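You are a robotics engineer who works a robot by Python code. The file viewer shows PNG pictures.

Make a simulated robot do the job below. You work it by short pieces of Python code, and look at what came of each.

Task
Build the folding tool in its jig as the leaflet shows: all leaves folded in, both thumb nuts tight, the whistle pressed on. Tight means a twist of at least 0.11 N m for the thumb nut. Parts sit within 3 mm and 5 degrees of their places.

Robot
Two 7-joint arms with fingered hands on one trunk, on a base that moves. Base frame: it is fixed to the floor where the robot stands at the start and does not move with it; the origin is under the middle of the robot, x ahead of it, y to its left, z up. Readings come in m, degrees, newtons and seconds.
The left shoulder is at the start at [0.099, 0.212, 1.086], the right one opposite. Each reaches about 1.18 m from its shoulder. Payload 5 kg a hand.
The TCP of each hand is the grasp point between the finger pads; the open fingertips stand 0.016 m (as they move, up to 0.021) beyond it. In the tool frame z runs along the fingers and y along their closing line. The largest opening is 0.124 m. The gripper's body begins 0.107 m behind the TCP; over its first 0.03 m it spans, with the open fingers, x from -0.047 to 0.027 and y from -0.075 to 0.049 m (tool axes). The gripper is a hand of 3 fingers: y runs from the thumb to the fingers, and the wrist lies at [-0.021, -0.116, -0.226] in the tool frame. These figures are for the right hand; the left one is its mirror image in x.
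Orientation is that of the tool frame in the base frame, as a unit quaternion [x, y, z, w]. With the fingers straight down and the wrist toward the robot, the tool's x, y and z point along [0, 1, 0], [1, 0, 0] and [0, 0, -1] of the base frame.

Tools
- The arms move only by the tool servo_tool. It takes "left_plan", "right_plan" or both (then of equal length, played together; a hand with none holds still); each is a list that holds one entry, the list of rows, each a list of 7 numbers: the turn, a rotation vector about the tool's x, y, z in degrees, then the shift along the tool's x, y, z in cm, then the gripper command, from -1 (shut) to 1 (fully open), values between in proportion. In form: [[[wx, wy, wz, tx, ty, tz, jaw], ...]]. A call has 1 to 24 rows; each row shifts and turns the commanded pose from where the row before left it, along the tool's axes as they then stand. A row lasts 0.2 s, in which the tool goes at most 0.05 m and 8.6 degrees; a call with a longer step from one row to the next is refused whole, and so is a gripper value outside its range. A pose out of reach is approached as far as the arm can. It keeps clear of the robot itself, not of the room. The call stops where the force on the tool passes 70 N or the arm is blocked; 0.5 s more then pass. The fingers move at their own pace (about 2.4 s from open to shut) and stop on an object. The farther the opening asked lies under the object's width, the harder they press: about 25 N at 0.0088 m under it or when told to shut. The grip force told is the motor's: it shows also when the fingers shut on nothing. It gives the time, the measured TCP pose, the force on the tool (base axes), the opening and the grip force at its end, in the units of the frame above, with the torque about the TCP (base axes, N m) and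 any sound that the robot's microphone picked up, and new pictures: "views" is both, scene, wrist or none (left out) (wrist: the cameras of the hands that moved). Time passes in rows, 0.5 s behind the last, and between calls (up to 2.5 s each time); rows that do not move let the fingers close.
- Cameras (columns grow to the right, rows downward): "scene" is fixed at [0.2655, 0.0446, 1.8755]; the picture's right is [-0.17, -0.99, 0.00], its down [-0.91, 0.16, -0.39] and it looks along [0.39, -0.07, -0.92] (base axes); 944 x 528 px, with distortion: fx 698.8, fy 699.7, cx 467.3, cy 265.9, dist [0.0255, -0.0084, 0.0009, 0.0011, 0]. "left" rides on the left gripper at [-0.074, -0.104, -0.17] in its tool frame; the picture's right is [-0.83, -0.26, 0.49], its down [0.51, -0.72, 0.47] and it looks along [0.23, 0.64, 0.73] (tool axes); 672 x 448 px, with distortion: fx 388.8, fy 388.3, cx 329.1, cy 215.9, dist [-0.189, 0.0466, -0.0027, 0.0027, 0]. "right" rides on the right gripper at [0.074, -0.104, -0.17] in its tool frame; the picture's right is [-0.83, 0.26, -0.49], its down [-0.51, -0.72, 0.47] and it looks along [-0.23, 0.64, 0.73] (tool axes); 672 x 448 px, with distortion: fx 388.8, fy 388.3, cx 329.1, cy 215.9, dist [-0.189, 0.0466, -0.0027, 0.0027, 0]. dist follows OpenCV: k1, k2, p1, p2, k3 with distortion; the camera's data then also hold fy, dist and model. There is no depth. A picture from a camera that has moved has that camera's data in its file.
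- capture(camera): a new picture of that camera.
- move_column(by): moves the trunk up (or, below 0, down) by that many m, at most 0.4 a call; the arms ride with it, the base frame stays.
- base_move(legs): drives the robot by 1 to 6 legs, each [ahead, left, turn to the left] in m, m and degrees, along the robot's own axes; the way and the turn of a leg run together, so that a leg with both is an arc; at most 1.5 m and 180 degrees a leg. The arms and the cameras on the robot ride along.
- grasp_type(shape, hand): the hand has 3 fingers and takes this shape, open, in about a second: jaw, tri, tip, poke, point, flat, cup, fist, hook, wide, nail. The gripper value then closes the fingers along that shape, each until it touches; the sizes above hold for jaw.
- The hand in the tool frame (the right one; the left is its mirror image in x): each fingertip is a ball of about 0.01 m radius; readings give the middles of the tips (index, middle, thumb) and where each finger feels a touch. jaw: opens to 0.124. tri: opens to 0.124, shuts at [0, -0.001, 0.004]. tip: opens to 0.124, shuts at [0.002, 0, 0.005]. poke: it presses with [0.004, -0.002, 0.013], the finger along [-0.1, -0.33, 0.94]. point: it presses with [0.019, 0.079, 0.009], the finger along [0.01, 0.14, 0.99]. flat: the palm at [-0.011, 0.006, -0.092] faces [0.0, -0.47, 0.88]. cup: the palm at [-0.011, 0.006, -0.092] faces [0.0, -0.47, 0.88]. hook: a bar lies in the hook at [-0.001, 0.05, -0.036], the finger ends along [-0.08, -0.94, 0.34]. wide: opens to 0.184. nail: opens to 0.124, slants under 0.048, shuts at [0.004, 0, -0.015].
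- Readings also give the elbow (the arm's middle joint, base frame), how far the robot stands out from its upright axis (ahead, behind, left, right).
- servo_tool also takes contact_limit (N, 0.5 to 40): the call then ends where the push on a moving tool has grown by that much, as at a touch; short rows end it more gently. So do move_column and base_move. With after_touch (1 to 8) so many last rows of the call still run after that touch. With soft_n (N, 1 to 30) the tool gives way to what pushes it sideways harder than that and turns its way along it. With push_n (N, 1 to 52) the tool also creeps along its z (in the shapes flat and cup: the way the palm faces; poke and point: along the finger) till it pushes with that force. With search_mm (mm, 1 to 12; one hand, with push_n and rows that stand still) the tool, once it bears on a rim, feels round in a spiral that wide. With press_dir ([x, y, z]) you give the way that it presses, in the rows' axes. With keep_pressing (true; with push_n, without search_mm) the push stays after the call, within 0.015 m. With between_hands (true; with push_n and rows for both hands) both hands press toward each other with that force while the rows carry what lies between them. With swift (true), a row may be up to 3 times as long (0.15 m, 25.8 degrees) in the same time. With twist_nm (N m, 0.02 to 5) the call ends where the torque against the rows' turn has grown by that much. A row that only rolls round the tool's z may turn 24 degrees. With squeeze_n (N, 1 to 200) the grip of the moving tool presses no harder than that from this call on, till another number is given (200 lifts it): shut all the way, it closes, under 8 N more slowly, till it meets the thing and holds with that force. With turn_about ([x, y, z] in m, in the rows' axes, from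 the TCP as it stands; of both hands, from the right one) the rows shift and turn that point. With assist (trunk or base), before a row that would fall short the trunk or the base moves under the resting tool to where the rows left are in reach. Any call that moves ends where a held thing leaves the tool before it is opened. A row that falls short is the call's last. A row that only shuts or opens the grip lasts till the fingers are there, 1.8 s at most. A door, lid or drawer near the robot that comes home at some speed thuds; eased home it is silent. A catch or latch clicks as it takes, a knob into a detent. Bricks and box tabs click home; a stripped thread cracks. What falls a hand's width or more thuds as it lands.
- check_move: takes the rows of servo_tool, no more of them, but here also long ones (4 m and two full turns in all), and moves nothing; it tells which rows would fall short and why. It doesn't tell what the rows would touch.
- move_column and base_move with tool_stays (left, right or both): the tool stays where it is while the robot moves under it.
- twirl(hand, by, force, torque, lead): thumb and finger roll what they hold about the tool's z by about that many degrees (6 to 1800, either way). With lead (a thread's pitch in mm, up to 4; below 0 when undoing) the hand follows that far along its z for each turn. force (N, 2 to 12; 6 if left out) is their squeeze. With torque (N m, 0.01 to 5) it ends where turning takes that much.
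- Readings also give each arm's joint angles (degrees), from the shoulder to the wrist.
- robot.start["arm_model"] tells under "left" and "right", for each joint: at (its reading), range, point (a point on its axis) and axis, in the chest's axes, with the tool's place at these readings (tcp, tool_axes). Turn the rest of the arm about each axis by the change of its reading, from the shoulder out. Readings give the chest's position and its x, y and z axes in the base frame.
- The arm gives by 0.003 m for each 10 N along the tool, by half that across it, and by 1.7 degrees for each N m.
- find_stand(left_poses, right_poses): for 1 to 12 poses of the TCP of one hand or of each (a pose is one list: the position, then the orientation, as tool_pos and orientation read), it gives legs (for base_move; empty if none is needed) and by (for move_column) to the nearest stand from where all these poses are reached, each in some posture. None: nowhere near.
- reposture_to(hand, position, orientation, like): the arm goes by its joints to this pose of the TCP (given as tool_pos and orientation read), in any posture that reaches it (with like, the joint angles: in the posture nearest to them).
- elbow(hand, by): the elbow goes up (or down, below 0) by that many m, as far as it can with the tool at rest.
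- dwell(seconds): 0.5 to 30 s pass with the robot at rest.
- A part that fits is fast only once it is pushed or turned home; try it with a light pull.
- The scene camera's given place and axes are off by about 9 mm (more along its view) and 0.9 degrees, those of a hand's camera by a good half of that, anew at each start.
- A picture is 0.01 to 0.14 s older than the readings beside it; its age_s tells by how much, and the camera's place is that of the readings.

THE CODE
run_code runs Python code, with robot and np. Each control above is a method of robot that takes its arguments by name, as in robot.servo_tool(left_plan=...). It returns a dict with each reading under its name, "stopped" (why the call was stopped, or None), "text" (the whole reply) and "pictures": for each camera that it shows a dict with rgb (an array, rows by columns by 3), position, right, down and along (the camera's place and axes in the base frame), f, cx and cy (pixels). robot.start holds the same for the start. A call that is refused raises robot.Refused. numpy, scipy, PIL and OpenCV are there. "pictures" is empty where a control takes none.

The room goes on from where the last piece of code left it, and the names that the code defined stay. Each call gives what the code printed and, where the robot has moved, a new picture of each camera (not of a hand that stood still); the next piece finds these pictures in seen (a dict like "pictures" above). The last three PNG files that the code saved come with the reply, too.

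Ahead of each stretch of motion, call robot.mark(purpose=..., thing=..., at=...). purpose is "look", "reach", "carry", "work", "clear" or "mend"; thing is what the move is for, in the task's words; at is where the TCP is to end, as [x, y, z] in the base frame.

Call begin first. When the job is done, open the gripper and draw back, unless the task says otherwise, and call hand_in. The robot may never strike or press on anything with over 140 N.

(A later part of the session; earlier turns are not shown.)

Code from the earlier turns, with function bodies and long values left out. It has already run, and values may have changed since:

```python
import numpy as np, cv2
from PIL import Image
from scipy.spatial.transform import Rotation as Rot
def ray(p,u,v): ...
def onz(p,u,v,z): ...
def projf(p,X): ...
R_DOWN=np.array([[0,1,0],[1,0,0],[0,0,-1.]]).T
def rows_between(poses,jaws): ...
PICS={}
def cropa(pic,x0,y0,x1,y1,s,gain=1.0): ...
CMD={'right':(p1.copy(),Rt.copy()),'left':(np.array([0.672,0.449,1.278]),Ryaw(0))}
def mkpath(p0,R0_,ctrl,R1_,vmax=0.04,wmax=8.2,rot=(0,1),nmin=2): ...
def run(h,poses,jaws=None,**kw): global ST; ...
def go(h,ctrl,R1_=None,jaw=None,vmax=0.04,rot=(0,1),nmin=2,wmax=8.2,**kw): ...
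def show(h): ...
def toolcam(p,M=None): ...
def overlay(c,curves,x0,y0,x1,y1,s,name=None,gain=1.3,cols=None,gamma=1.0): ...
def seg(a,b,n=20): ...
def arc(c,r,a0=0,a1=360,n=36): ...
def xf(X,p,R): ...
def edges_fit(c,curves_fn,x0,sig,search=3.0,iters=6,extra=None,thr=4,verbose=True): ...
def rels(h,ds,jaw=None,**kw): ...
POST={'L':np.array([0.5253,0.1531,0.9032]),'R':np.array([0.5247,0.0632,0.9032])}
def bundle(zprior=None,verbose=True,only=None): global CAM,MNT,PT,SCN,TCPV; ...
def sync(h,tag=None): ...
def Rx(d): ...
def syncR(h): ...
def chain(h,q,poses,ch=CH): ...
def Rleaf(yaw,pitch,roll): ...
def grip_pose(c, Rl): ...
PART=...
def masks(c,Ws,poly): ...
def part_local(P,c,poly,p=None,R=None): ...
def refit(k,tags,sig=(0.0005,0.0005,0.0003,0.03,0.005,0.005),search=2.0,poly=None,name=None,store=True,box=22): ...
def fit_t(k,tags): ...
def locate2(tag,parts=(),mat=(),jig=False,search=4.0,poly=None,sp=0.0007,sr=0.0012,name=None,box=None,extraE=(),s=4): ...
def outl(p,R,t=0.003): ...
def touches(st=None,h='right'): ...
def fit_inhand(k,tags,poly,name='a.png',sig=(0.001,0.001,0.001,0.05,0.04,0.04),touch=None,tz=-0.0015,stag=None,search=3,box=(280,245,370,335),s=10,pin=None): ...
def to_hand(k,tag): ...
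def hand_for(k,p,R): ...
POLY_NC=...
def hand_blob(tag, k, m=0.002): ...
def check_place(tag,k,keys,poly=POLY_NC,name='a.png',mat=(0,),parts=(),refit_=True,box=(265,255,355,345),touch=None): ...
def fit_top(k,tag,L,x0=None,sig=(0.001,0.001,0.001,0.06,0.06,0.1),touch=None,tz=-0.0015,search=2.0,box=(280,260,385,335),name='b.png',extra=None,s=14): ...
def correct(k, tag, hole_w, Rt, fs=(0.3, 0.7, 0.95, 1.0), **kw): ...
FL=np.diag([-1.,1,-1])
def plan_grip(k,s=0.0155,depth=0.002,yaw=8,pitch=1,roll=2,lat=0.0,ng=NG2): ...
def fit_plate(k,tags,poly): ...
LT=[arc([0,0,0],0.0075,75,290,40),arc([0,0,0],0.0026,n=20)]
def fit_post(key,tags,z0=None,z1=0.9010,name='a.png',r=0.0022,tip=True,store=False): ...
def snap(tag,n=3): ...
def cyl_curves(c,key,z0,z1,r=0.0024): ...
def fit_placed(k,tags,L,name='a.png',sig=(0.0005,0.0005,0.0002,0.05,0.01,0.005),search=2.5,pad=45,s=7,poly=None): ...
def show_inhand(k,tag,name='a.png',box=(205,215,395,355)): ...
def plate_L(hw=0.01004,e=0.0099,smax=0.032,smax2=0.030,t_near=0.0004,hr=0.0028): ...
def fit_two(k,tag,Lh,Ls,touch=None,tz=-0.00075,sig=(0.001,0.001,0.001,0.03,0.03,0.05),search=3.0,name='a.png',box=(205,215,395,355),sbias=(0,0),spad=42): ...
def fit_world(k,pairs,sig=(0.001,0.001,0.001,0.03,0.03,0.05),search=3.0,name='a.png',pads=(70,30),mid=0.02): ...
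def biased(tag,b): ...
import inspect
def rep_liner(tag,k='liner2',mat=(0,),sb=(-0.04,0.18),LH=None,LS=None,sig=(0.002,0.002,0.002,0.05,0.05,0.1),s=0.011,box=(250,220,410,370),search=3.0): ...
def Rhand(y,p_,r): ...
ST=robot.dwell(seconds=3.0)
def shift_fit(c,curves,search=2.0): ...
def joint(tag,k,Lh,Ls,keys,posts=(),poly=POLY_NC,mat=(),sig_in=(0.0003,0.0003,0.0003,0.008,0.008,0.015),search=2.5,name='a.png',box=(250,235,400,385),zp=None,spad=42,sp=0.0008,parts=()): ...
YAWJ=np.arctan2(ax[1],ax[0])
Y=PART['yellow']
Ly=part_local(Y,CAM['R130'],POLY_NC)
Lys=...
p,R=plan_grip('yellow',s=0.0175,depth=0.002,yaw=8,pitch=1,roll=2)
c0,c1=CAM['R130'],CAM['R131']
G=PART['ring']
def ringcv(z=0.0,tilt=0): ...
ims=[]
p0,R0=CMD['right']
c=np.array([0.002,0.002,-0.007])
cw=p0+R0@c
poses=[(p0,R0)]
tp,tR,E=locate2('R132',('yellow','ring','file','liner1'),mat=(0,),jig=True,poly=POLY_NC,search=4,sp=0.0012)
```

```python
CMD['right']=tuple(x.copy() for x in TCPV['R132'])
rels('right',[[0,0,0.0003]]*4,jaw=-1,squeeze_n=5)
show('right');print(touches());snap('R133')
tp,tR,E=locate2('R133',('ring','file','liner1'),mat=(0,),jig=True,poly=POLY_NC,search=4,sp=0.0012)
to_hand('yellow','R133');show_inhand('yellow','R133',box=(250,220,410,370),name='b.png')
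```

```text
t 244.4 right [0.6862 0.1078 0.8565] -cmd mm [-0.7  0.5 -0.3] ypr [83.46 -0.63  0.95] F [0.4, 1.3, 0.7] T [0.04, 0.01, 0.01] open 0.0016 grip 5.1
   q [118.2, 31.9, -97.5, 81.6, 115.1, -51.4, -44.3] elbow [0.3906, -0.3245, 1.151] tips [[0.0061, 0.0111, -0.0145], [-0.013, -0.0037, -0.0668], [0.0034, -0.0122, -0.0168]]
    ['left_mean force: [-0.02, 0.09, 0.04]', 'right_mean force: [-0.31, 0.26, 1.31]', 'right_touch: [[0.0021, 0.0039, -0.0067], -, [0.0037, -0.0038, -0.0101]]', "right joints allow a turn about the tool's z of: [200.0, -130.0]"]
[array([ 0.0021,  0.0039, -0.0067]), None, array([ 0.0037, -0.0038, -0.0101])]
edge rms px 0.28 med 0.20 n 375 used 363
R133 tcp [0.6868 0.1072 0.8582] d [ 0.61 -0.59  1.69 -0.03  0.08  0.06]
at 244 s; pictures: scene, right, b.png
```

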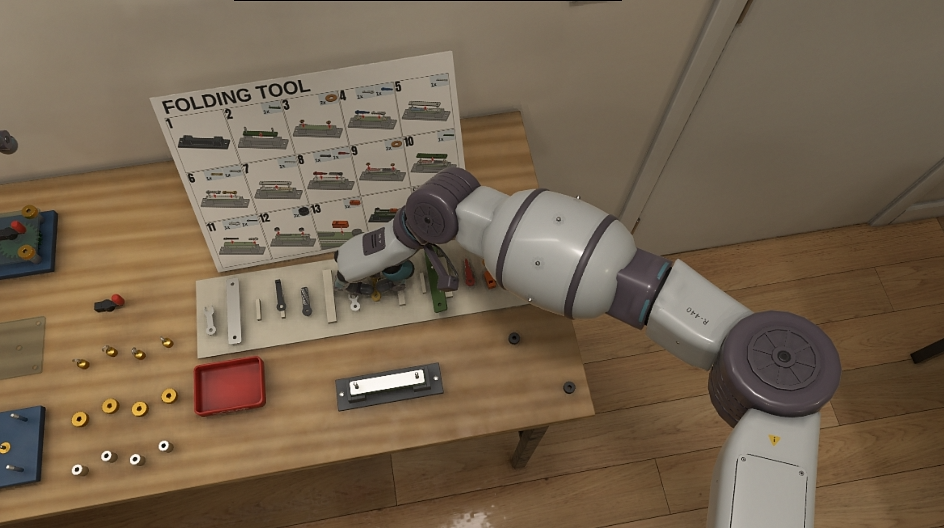

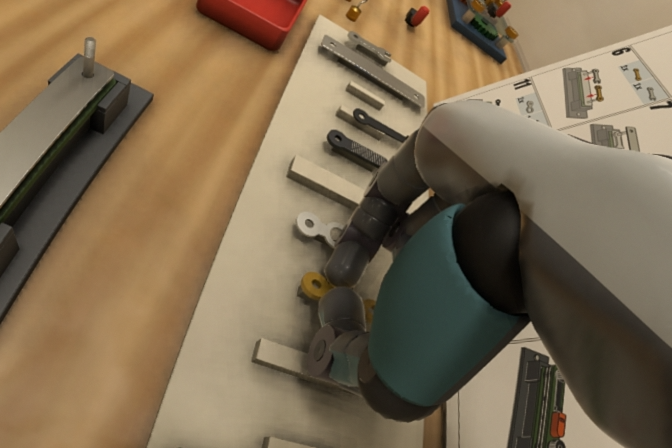

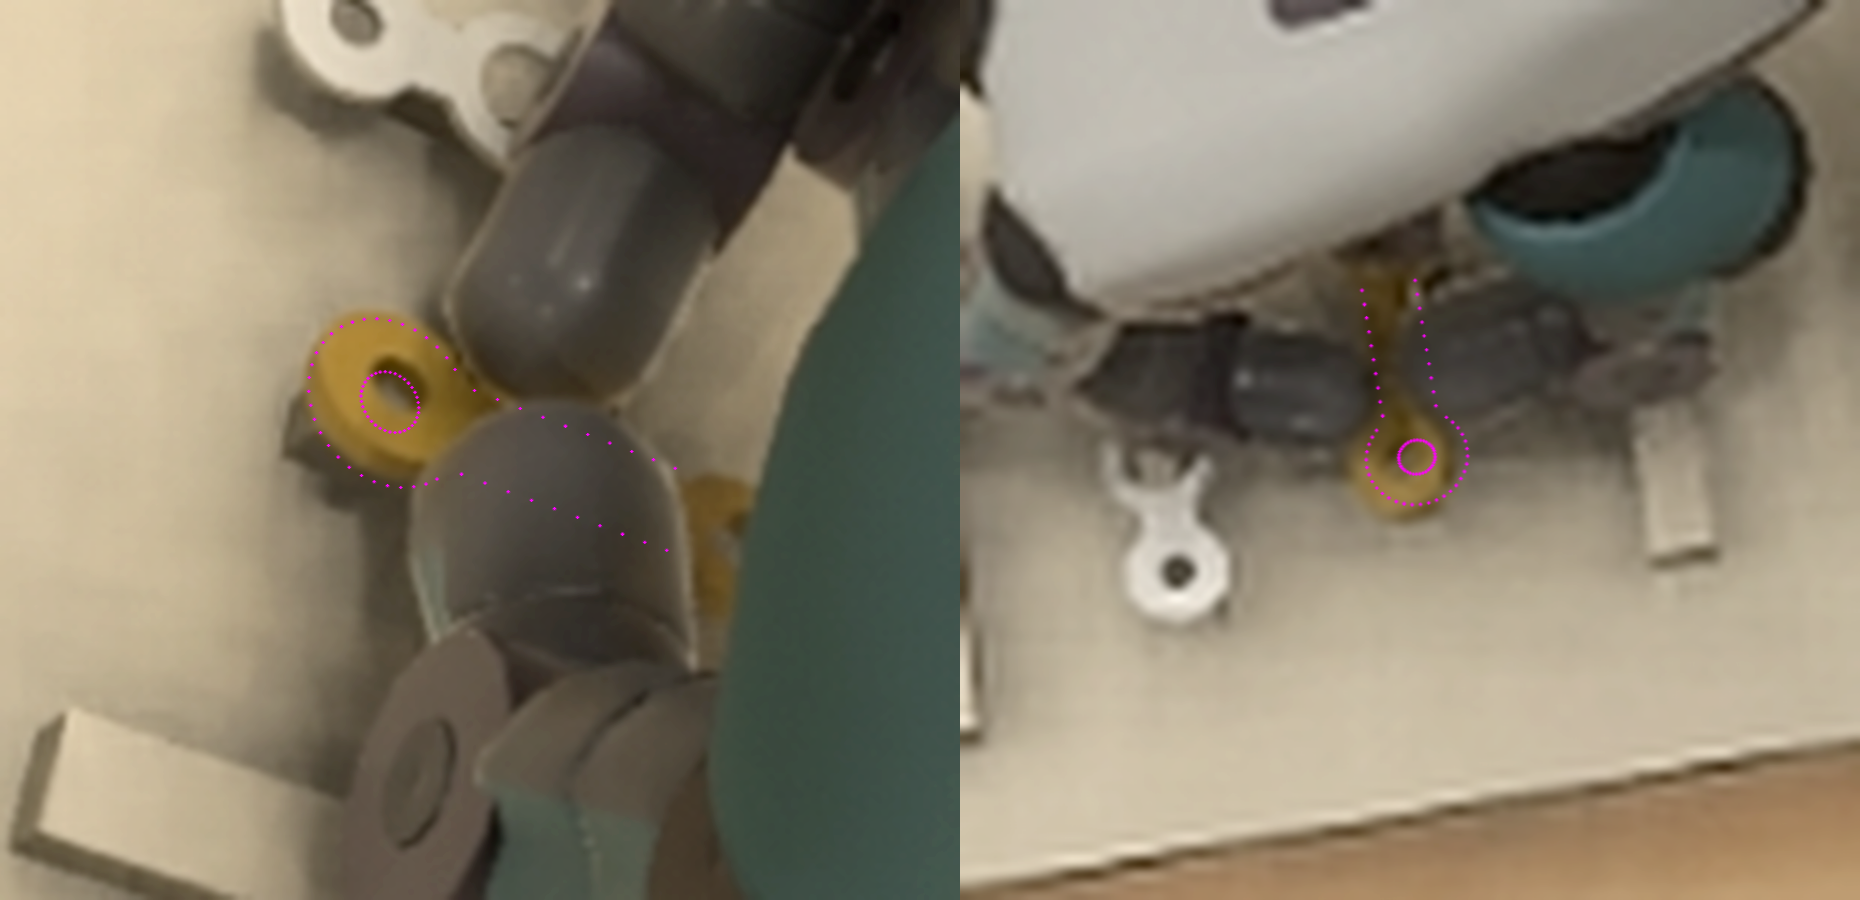

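```python
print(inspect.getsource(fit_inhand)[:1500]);print(len(LT),[np.round(x[[0,-1]]*1000,1).tolist() for x in LT])
def leaf_L(k,c,poly=POLY_NC,p=None,R=None):
    return part_local(PART[k],c,poly,p,R)
Y['p']=np.array([0.6703,0.1088,0.8668]);Y['R']=Rleaf(*np.radians([1,0,-20]))
POLY_NS=[[(323,272),(330,250),(345,220),(385,160),(420,120),(430,95),(672,95),(672,448),(440,448),(395,420),(355,408),(303,388),(305,350),(318,328),(316,302),(324,291),(333,286),(326,282)]]
for it in range(2):
    Ly=part_local(Y,CAM['R133'],POLY_NS)+[arc([0,0,0],0.0075,150,290,14),arc([0,0,0],0.0027,0,360,14)]
    Lys=[arc([0,0,-0.001],0.0075,60,300,24)]
    fit_world('yellow',[('R133',Ly),(biased('SR133',(-0.04,0.18)),Lys)],sig=(0.001,0.001,0.001,0.05,0.05,0.2),search=2.5,pads=(36,20),mid=0.008)
to_hand('yellow','R133');print(Y['tp'],np.round(Rot.from_matrix(FL@Y['tR']).as_euler('ZYX',degrees=True),2))
print('edges',[np.round((Y['tp']+Y['tR']@[0.015,l,0])*1000,1) for l in (0.004,-0.004)])
```

```text
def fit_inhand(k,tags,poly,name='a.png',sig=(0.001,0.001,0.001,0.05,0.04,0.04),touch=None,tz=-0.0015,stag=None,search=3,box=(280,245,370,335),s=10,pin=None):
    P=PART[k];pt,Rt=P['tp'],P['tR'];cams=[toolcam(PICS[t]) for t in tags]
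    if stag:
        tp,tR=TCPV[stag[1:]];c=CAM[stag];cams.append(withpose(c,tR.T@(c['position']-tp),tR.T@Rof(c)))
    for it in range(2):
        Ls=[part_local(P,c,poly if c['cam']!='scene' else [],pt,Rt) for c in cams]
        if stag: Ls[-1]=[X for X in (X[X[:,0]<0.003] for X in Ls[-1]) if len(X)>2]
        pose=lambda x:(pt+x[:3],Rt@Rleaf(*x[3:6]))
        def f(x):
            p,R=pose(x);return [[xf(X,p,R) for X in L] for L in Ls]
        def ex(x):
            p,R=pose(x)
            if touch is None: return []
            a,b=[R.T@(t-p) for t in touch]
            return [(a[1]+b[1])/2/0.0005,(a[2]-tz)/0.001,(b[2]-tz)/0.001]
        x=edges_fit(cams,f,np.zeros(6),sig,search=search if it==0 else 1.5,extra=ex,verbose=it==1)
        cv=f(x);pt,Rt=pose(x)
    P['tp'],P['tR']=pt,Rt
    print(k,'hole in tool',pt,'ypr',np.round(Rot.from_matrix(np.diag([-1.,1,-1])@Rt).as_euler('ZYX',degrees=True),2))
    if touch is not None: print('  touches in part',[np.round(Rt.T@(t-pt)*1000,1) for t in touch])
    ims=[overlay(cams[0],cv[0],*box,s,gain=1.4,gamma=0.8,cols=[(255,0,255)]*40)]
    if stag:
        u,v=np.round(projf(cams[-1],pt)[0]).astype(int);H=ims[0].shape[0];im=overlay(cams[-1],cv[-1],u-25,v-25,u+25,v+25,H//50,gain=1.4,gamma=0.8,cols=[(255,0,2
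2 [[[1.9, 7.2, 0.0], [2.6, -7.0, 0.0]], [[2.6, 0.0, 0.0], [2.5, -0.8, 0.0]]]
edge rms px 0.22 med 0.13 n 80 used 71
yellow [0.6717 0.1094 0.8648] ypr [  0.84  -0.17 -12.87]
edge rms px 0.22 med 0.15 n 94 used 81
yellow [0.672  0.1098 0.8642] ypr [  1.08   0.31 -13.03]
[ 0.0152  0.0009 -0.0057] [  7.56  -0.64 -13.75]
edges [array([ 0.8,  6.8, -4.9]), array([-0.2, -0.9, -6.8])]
at 244 s; pictures: a.png
```

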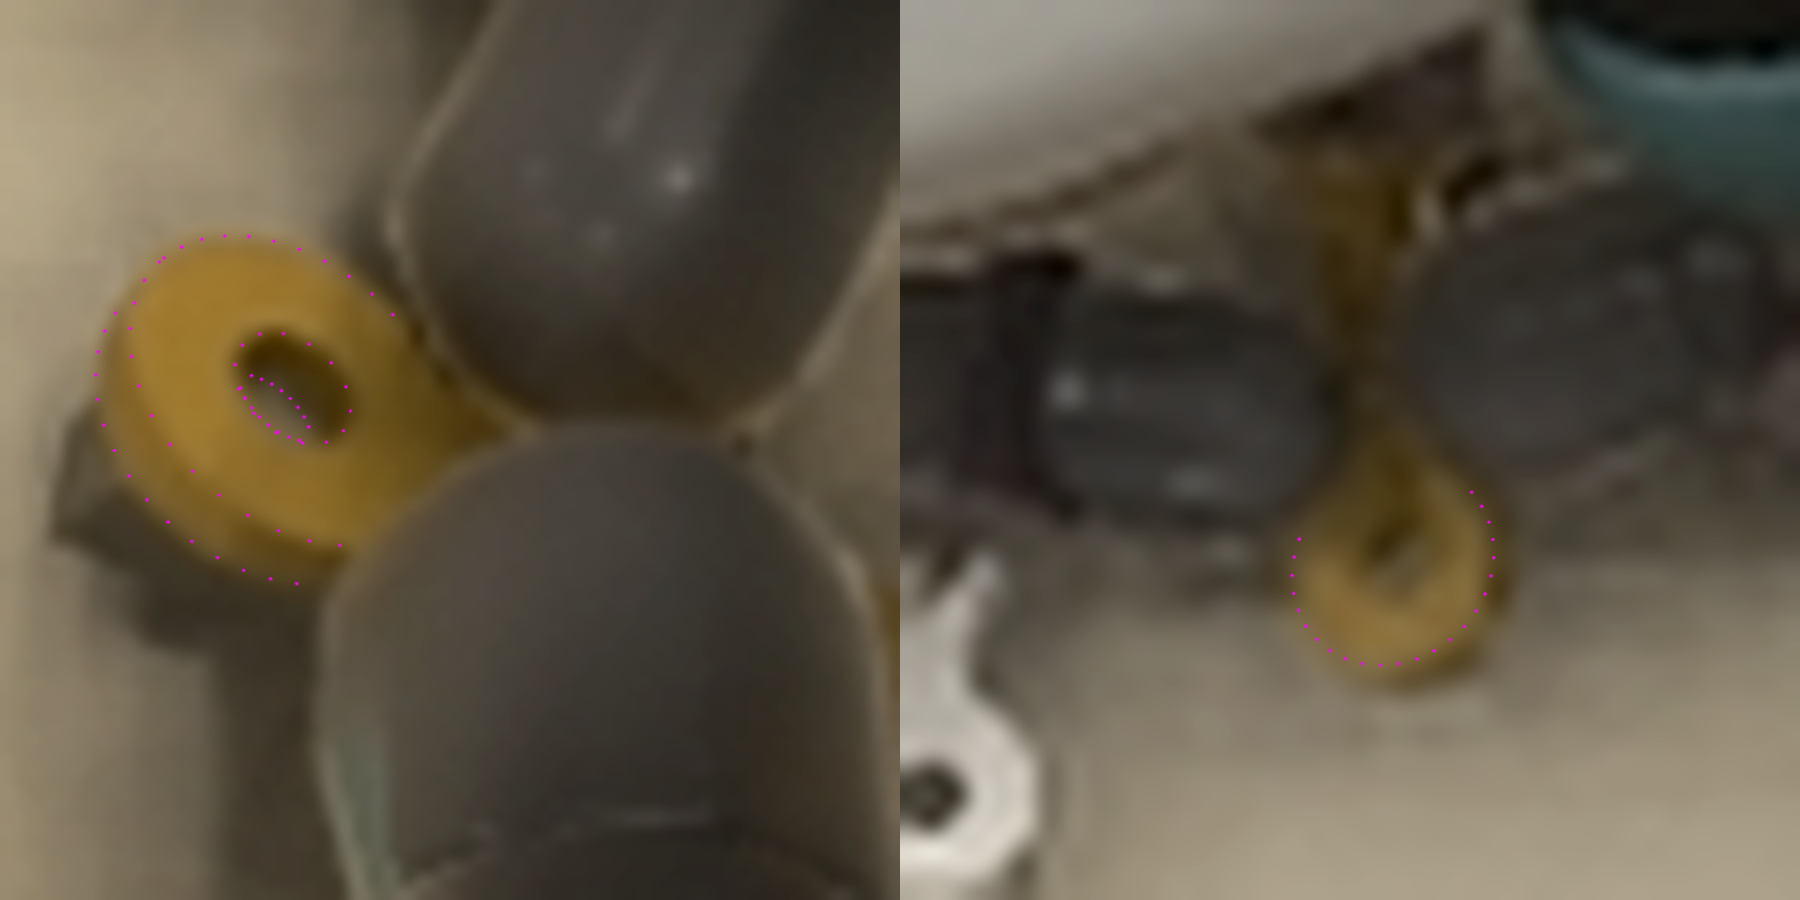

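```python
robot.mark(purpose='carry',thing='yellow ring spanner',at=[0.524,0.080,0.877])
Y['p']=np.array([0.6712,0.1082,0.8669]);to_hand('yellow','R133')
rels('right',[[0,0,z] for z in (0.0008,0.002,0.0035,0.005,0.006,0.006,0.006)])
show('right');print(touches());snap('R134')
tp,tR,E=locate2('R134',('ring','file','liner1'),mat=(0,),jig=True,poly=POLY_NC,search=4,sp=0.0012)
def fit_leaf(k,tag,tz=-0.0012,name='b.png',sig=(0.001,0.001,0.001,0.04,0.06,0.15),tail=(),poly=None):
    P=PART[k];c=toolcam(PICS[tag]);T=touches();T=[T[0],T[2]] if T[0] is not None and T[2] is not None else None
    for it in range(2):
        L=part_local(P,c,poly or POLY_NS,P['tp'],P['tR'])+[arc([0,0,0],0.0027,0,360,14)]+list(tail)
        fit_top(k,tag,L,sig=sig,touch=T,tz=tz,search=2.5 if it==0 else 1.5,box=(285,255,385,330),name=name,s=14)
fit_leaf('yellow','R134')
```

```text
t 245.9 right [0.6871 0.1083 0.8627] -cmd mm [ 0.2  1.  -0.1] ypr [83.46 -0.63  0.95] F [0.0, 0.0, -0.5] T [0.03, 0.03, 0.03] open 0.0011 grip 4.5
   q [118.5, 32.0, -97.2, 81.8, 115.1, -51.8, -44.0] elbow [0.3905, -0.3203, 1.1565] tips [[0.0061, 0.0092, -0.0137], [-0.0132, -0.0035, -0.0687], [0.0028, -0.0106, -0.0173]]
    ['left_mean force: [-0.11, 0.1, -0.2]', 'right_mean force: [-0.46, -0.23, -0.15]', 'right_touch: [[0.0015, 0.0048, -0.0063], -, [0.0024, -0.0045, -0.0099]]', "right joints allow a turn about the tool's z of: [200.0, -130.0]"]
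[array([ 0.0015,  0.0048, -0.0063]), None, array([ 0.0024, -0.0045, -0.0099])]
edge rms px 0.29 med 0.22 n 393 used 377
R134 tcp [0.6868 0.1071 0.8635] d [-0.27 -1.22  0.84 -0.03  0.1   0.07]
edge rms px 0.26 med 0.16 n 56 used 56
yellow hole in tool [ 0.0161 -0.0008 -0.0091] ypr [  6.28  -0.21 -22.01]
  touches in part [array([15.2,  4.7, -1.2]), array([13.3, -5.1, -1.3])]
edge rms px 0.16 med 0.09 n 40 used 39
yellow hole in tool [ 0.0162 -0.0008 -0.0091] ypr [  6.1   -0.55 -21.76]
  touches in part [array([15.1,  4.9, -1.3]), array([13.3, -5. , -1.3])]
at 246 s; pictures: scene, right, b.png
```

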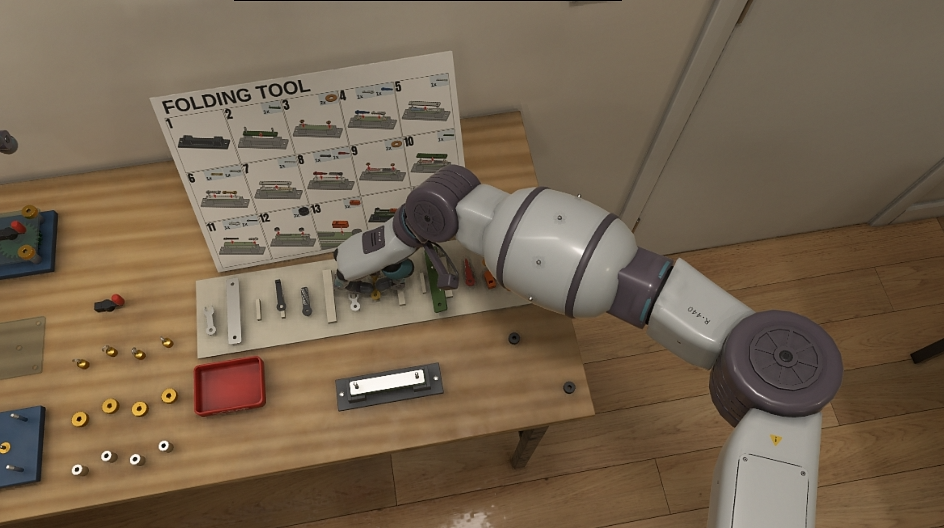

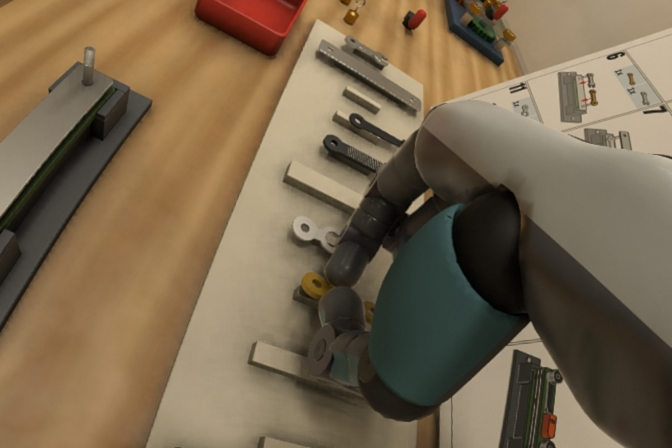

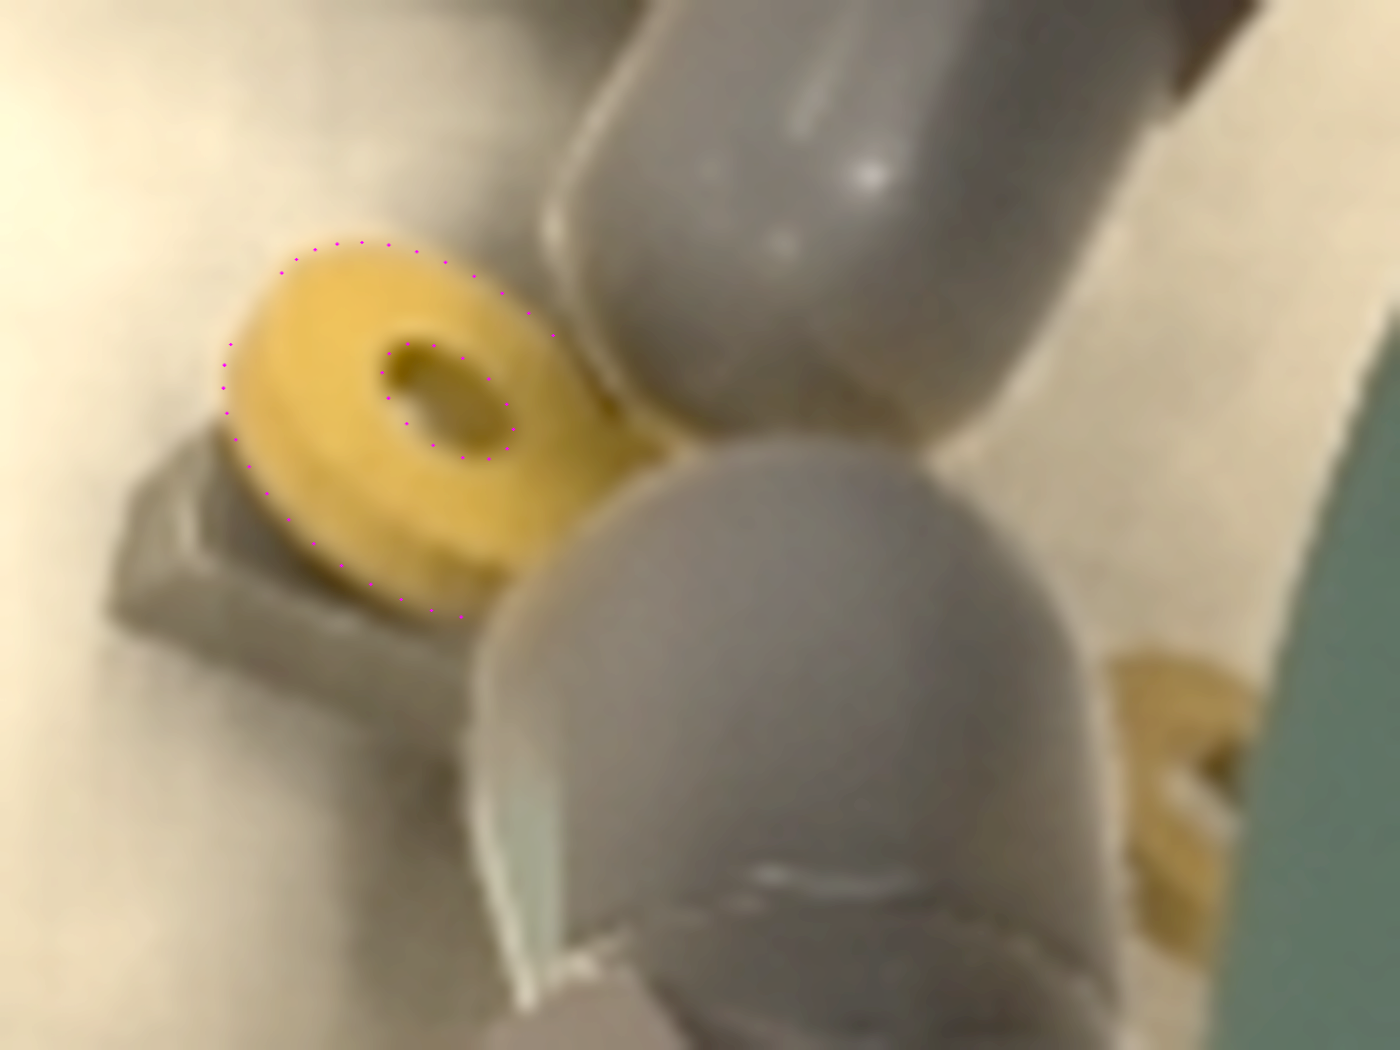

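```python
for roll in (0,-4):
    Rt=Rleaf(YAWJ+np.radians(1.5),np.radians(1.5),np.radians(roll))
    p,R=hand_for('yellow',POST['R']+[0,0,0.003+0.005],Rt)
    print(p,np.round(Rot.from_matrix(R@R_DOWN.T).as_euler('ZYX',degrees=True),2),'wrist',p+R@[-0.021,-0.116,-0.226],'thumb joint',p+R@[0,-0.054,-0.014],'heel',p+R@[0.003,-0.011,-0.0055])
    sync('right','R134');syncR('right');p0,R0=CMD['right']
    poses=mkpath(p0,R0,[p0+[0,0,0.04],p0+[-0.04,0,0.075],p+[0.02,0,0.04],p],R,vmax=0.022,wmax=7.5,rot=(0.12,0.92))
    print(len(poses));q=chain('right',np.array(ST['right_joint angles']),poses[3::4]+[poses[-1],(p-[0,0,0.024],R)])
    rows=rows_between(poses+[(p-[0,0,0.024],R)],[-1]*len(poses))
    print(robot.check_move(right_plan=[rows[:24]])['text'])
print([ (j['range']) for j in robot.start['arm_model']['right']['joints']] if 'joints' in robot.start['arm_model']['right'] else robot.start['arm_model']['right'].keys())
```

```text
[0.5228 0.0794 0.9019] [175.47 -21.74   1.37] wrist [0.7155 0.0906 1.0683] thumb joint [0.578  0.0753 0.8949] heel [0.5348 0.0756 0.903 ]
20
[0.686 0.107 0.875] e 0.0000 m 55.2 [113.  32. -87.  82. 108. -58. -42.] elbow [ 0.384 -0.325  1.12 ]
[0.655 0.103 0.912] e 0.0000 m 36.0 [110.  28. -78.  74. 119. -79. -66.] elbow [ 0.395 -0.297  1.102]
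[0.591 0.092 0.928] e 0.0000 m 19.3 [112.  26. -83.  72. 132. -96. -87.] elbow [ 0.405 -0.279  1.118]
[0.536 0.081 0.916] e 0.0000 m 7.9 [ 119.   22.  -98.   73.  142. -107. -110.] elbow [ 0.421 -0.248  1.159]
[0.523 0.079 0.902] e 0.0000 m 5.2 [ 121.   20. -105.   73.  143. -110. -120.] elbow [ 0.427 -0.229  1.172]
[0.523 0.079 0.902] e 0.0000 m 5.2 [ 121.   20. -105.   73.  143. -110. -120.] elbow [ 0.427 -0.229  1.172]
[0.523 0.079 0.878] e 0.0000 m 6.0 [ 120.   19. -105.   72.  142. -109. -121.] elbow [ 0.427 -0.225  1.16 ]
every row is in reach
right fingertips at the last pose, as now bent (base frame): [[0.518, 0.076, 0.893], [0.553, 0.093, 0.937], [0.539, 0.077, 0.888]]
[0.5234 0.0794 0.9017] [175.51 -17.76   0.93] wrist [0.7041 0.09   1.0812] thumb joint [0.579  0.0753 0.8986] heel [0.5353 0.0755 0.9036]
20
[0.686 0.107 0.875] e 0.0000 m 55.2 [113.  32. -87.  82. 108. -58. -42.] elbow [ 0.384 -0.325  1.12 ]
[0.655 0.103 0.912] e 0.0000 m 36.5 [110.  29. -78.  75. 118. -78. -66.] elbow [ 0.395 -0.299  1.104]
[0.592 0.092 0.928] e 0.0000 m 20.8 [113.  27. -83.  74. 130. -94. -87.] elbow [ 0.404 -0.284  1.123]
[0.537 0.081 0.916] e 0.0000 m 10.4 [ 120.   23.  -98.   76.  139. -105. -110.] elbow [ 0.418 -0.256  1.165]
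[0.523 0.079 0.902] e 0.0000 m 8.1 [ 122.   21. -104.   76.  140. -107. -119.] elbow [ 0.424 -0.239  1.179]
[0.523 0.079 0.902] e 0.0000 m 8.1 [ 122.   21. -104.   76.  140. -107. -119.] elbow [ 0.424 -0.239  1.179]
[0.523 0.079 0.878] e 0.0000 m 9.0 [ 120.   21. -105.   75.  139. -106. -120.] elbow [ 0.425 -0.236  1.166]
every row is in reach
right fingertips at the last pose, as now bent (base frame): [[0.518, 0.076, 0.892], [0.549, 0.093, 0.939], [0.539, 0.077, 0.889]]
dict_keys(['at', 'range', 'point', 'axis', 'slides', 'tcp', 'tool_axes'])
at 246 s; pictures: scene
```

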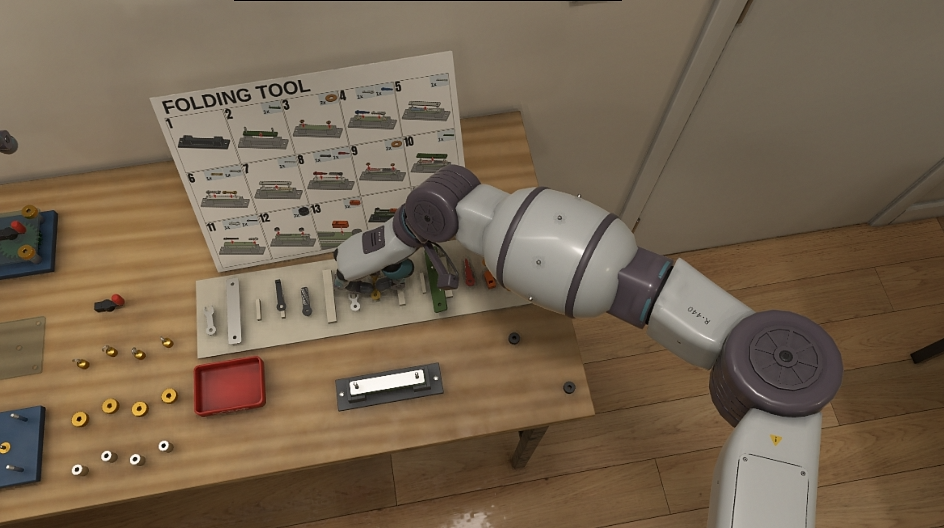

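```python
cS=CAM['SR134'];a,b=onz(cS,219,272,0.851),onz(cS,471,227,0.851);w=np.linalg.norm(a-b)
o,d1=ray(cS,150,98);_,d2=ray(cS,452,51)
for z in (1.0,1.03,1.06,1.09): A,B=onz(cS,150,98,z),onz(cS,452,51,z);print(z,A,B,round(np.linalg.norm(A-B),3),round(w,3))
print(a,b)
ST=robot.dwell(seconds=2.0);show('right');snap('R135');fit_leaf('yellow','R135')
ims=[cropa(CAM['R134'],290,260,385,330,8,1.6),cropa(PICS['R135'],290,260,385,330,8,1.6)]
Image.fromarray(np.hstack([ims[1],np.clip(128+3*(ims[1].astype(int)-ims[0]),0,255).astype(np.uint8)])).save('b.png')
```

```text
1.0 [1.0046 0.4053 1.    ] [ 1.017  -0.0741  1.    ] 0.48 0.419
1.03 [0.98   0.3934 1.03  ] [ 0.992  -0.0702  1.03  ] 0.464 0.419
1.06 [0.9555 0.3815 1.06  ] [ 0.967  -0.0663  1.06  ] 0.448 0.419
1.09 [0.9309 0.3696 1.09  ] [ 0.9421 -0.0624  1.09  ] 0.432 0.419
[0.7611 0.3558 0.851 ] [ 0.7712 -0.0634  0.851 ]
t 247.9 right [0.6872 0.1083 0.8625] -cmd mm [ 0.4  1.2 -1. ] ypr [83.46 -0.63  0.95] F [0.3, -0.4, 0.6] T [0.01, 0.0, -0.01] open 0.0011 grip 4.8
   q [118.5, 32.0, -97.2, 81.8, 115.1, -51.8, -44.0] elbow [0.3916, -0.3229, 1.1551] tips [[0.0061, 0.0092, -0.0137], [-0.0132, -0.0035, -0.0687], [0.0028, -0.0106, -0.0173]]
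    ['left_mean force: [-0.18, -0.17, -0.06]', 'right_mean force: [-0.04, 0.14, -0.26]', 'right_touch: [[0.0019, 0.0045, -0.0056], -, [0.0027, -0.0047, -0.0096]]']
edge rms px 0.17 med 0.10 n 40 used 40
yellow hole in tool [ 0.0161 -0.0007 -0.009 ] ypr [  5.56  -0.71 -21.42]
  touches in part [array([14.6,  4.8, -1.9]), array([12.9, -5.1, -1.5])]
edge rms px 0.17 med 0.10 n 40 used 40
yellow hole in tool [ 0.016  -0.0006 -0.0088] ypr [  5.07  -0.99 -21.26]
  touches in part [array([14.5,  4.9, -1.8]), array([12.9, -5.1, -1.4])]
at 248 s; pictures: scene, b.png
```

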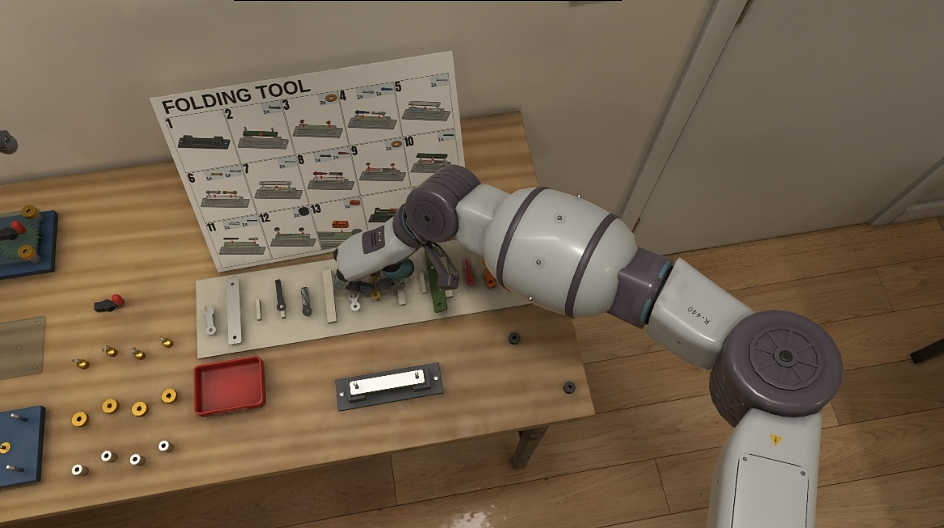

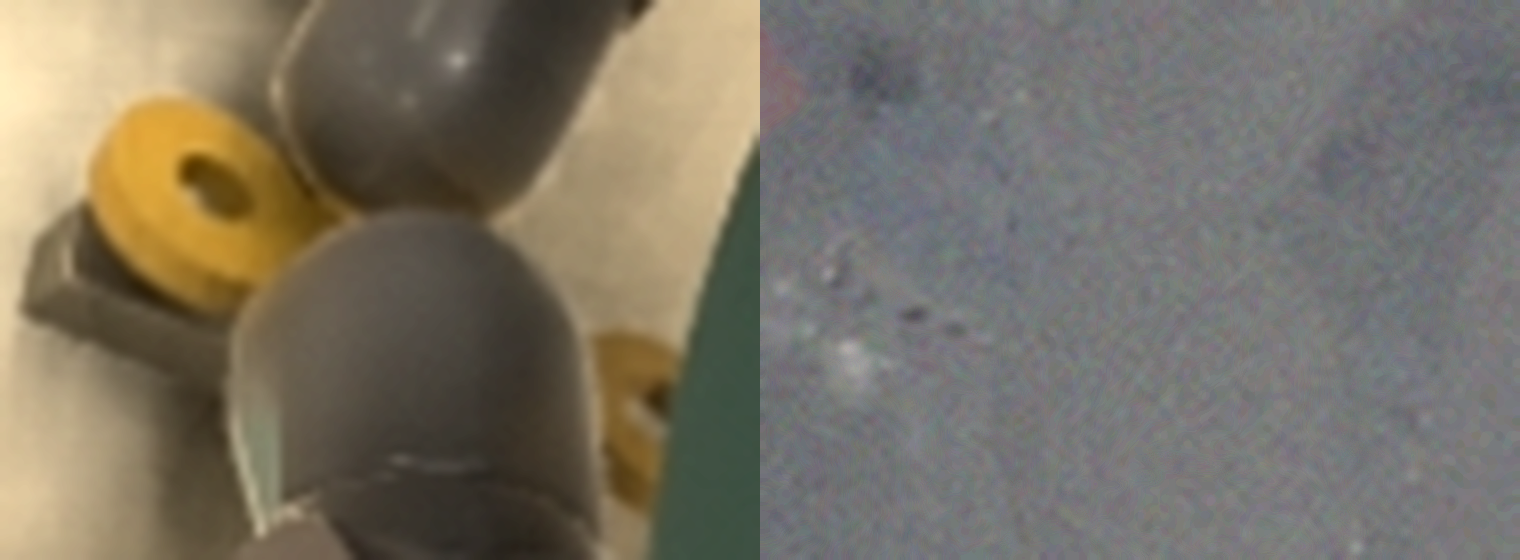

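```python
p_r,R_r=np.array([0.6707,0.1067,0.8663]),Rleaf(np.radians(0.8),0,0)
cs114=biased('SR114',(-0.04,0.18))
def ff(x): 
    R_=Rleaf(x[2],0,0)
    return [[xf(arc([x[0],0,0],x[1],70,125,8),p_r,R_),xf(arc([x[0],0,-0.003],x[1],235,275,8),p_r,R_)],[xf(arc([x[0],0,-0.001],x[1],-130,130,24),p_r,R_)]]
x=edges_fit([CAM['R132'],cs114],ff,[0.035,0.007,0.014],[0.001,0.0005,0.02],search=2.5);print(x)
i1=overlay(CAM['R132'],ff(x)[0],335,280,385,335,12,gain=1.6,gamma=0.8)
SF,RF=x[0],x[1]
tail=[arc([SF,0,0],RF,75,135,8),arc([SF,0,-0.003],RF,240,275,6)]
Y['tR']=FL@Rleaf(*np.radians([7,0,-21.5]))
fit_leaf('yellow','R135',tail=tail,name='b.png')
Image.fromarray(i1).save('a.png')
```

```text
edge rms px 0.30 med 0.22 n 40 used 31
[ 0.0341  0.007  -0.0071]
edge rms px 0.17 med 0.08 n 54 used 48
yellow hole in tool [ 0.0161 -0.0008 -0.0091] ypr [  7.    -0.06 -21.57]
  touches in part [array([14.8,  4.6, -2. ]), array([12.9, -5.3, -1.6])]
edge rms px 0.17 med 0.10 n 54 used 48
yellow hole in tool [ 0.0162 -0.0009 -0.0092] ypr [  7.11   0.06 -21.57]
  touches in part [array([14.8,  4.6, -2. ]), array([12.9, -5.3, -1.6])]
at 248 s; pictures: b.png, a.png
```

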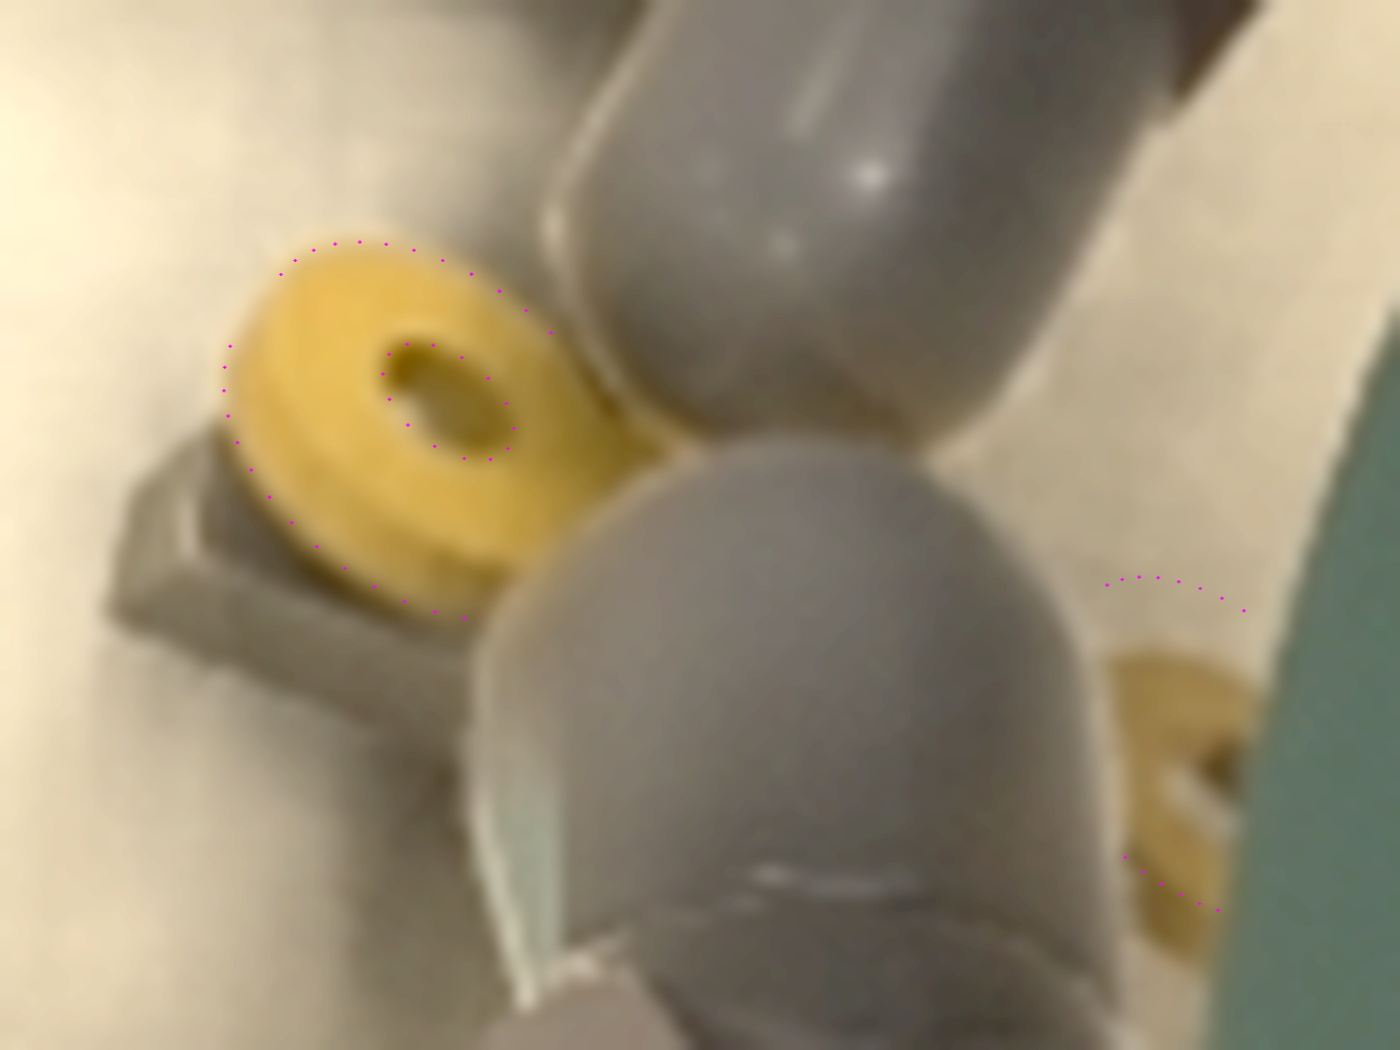

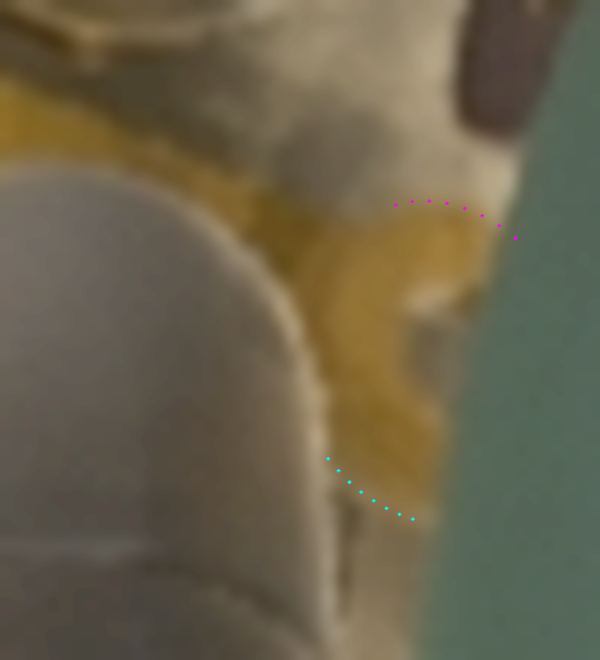

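```python
Y['tR']=FL@Rleaf(*np.radians([2.5,0,-21.5]));Y['tp']=np.array([0.0161,-0.0006,-0.0090])
fit_leaf('yellow','R135',tail=tail,name='b.png')
Rt=Rleaf(YAWJ+np.radians(1.0),np.radians(1.0),np.radians(-3))
p,R=hand_for('yellow',POST['R']+[0,0,0.003+0.007],Rt)
print(p,np.round(Rot.from_matrix(R@R_DOWN.T).as_euler('ZYX',degrees=True),2))
sync('right','R134');syncR('right');p0,R0=CMD['right']
poses=mkpath(p0,R0,[p0+[0,0,0.04],p0+[-0.04,0,0.08],p+[0.02,0,0.05],p],R,vmax=0.022,wmax=7.5,rot=(0.12,0.92))
for pp,RR_ in poses[::2]:
    pts=[pp+RR_@x for x in ([0.003,0,-0.005],[-0.002,0.035,-0.007],[0,-0.054,-0.014])]
    print(' | '.join('%.3f %.3f %.3f'%tuple(x) for x in pts))
print(robot.check_move(right_plan=[rows_between(poses,[-1]*len(poses))])['text'])
```

```text
edge rms px 0.18 med 0.12 n 54 used 52
yellow hole in tool [ 0.0159 -0.0003 -0.0083] ypr [  0.7   -2.87 -21.63]
  touches in part [array([13.9,  5.5, -1.4]), array([13.2, -4.5, -1.1])]
edge rms px 0.18 med 0.13 n 55 used 55
yellow hole in tool [ 0.0158 -0.0001 -0.0079] ypr [  0.2   -3.77 -21.51]
  touches in part [array([13.7,  5.4, -1.4]), array([13.1, -4.7, -1. ])]
[0.5227 0.0784 0.9042] [-178.94  -18.5     2.78]
0.684 0.107 0.869 | 0.693 0.142 0.871 | 0.681 0.053 0.877
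0.684 0.107 0.873 | 0.693 0.142 0.876 | 0.681 0.053 0.882
0.681 0.107 0.887 | 0.687 0.142 0.889 | 0.681 0.053 0.895
0.669 0.105 0.907 | 0.667 0.140 0.910 | 0.682 0.052 0.913
0.644 0.100 0.925 | 0.634 0.134 0.930 | 0.670 0.052 0.929
0.614 0.094 0.937 | 0.597 0.124 0.943 | 0.652 0.054 0.937
0.583 0.087 0.940 | 0.559 0.112 0.949 | 0.629 0.057 0.938
0.554 0.081 0.935 | 0.525 0.098 0.946 | 0.606 0.063 0.930
0.535 0.077 0.924 | 0.503 0.086 0.936 | 0.589 0.073 0.917
0.526 0.076 0.913 | 0.494 0.080 0.926 | 0.580 0.080 0.905
0.524 0.076 0.909 | 0.492 0.080 0.922 | 0.578 0.080 0.900
every row is in reach
right fingertips at the last pose, as now bent (base frame): [[0.518, 0.075, 0.919], [0.547, 0.096, 0.965], [0.539, 0.078, 0.915]]
at 248 s; pictures: scene, b.png
```

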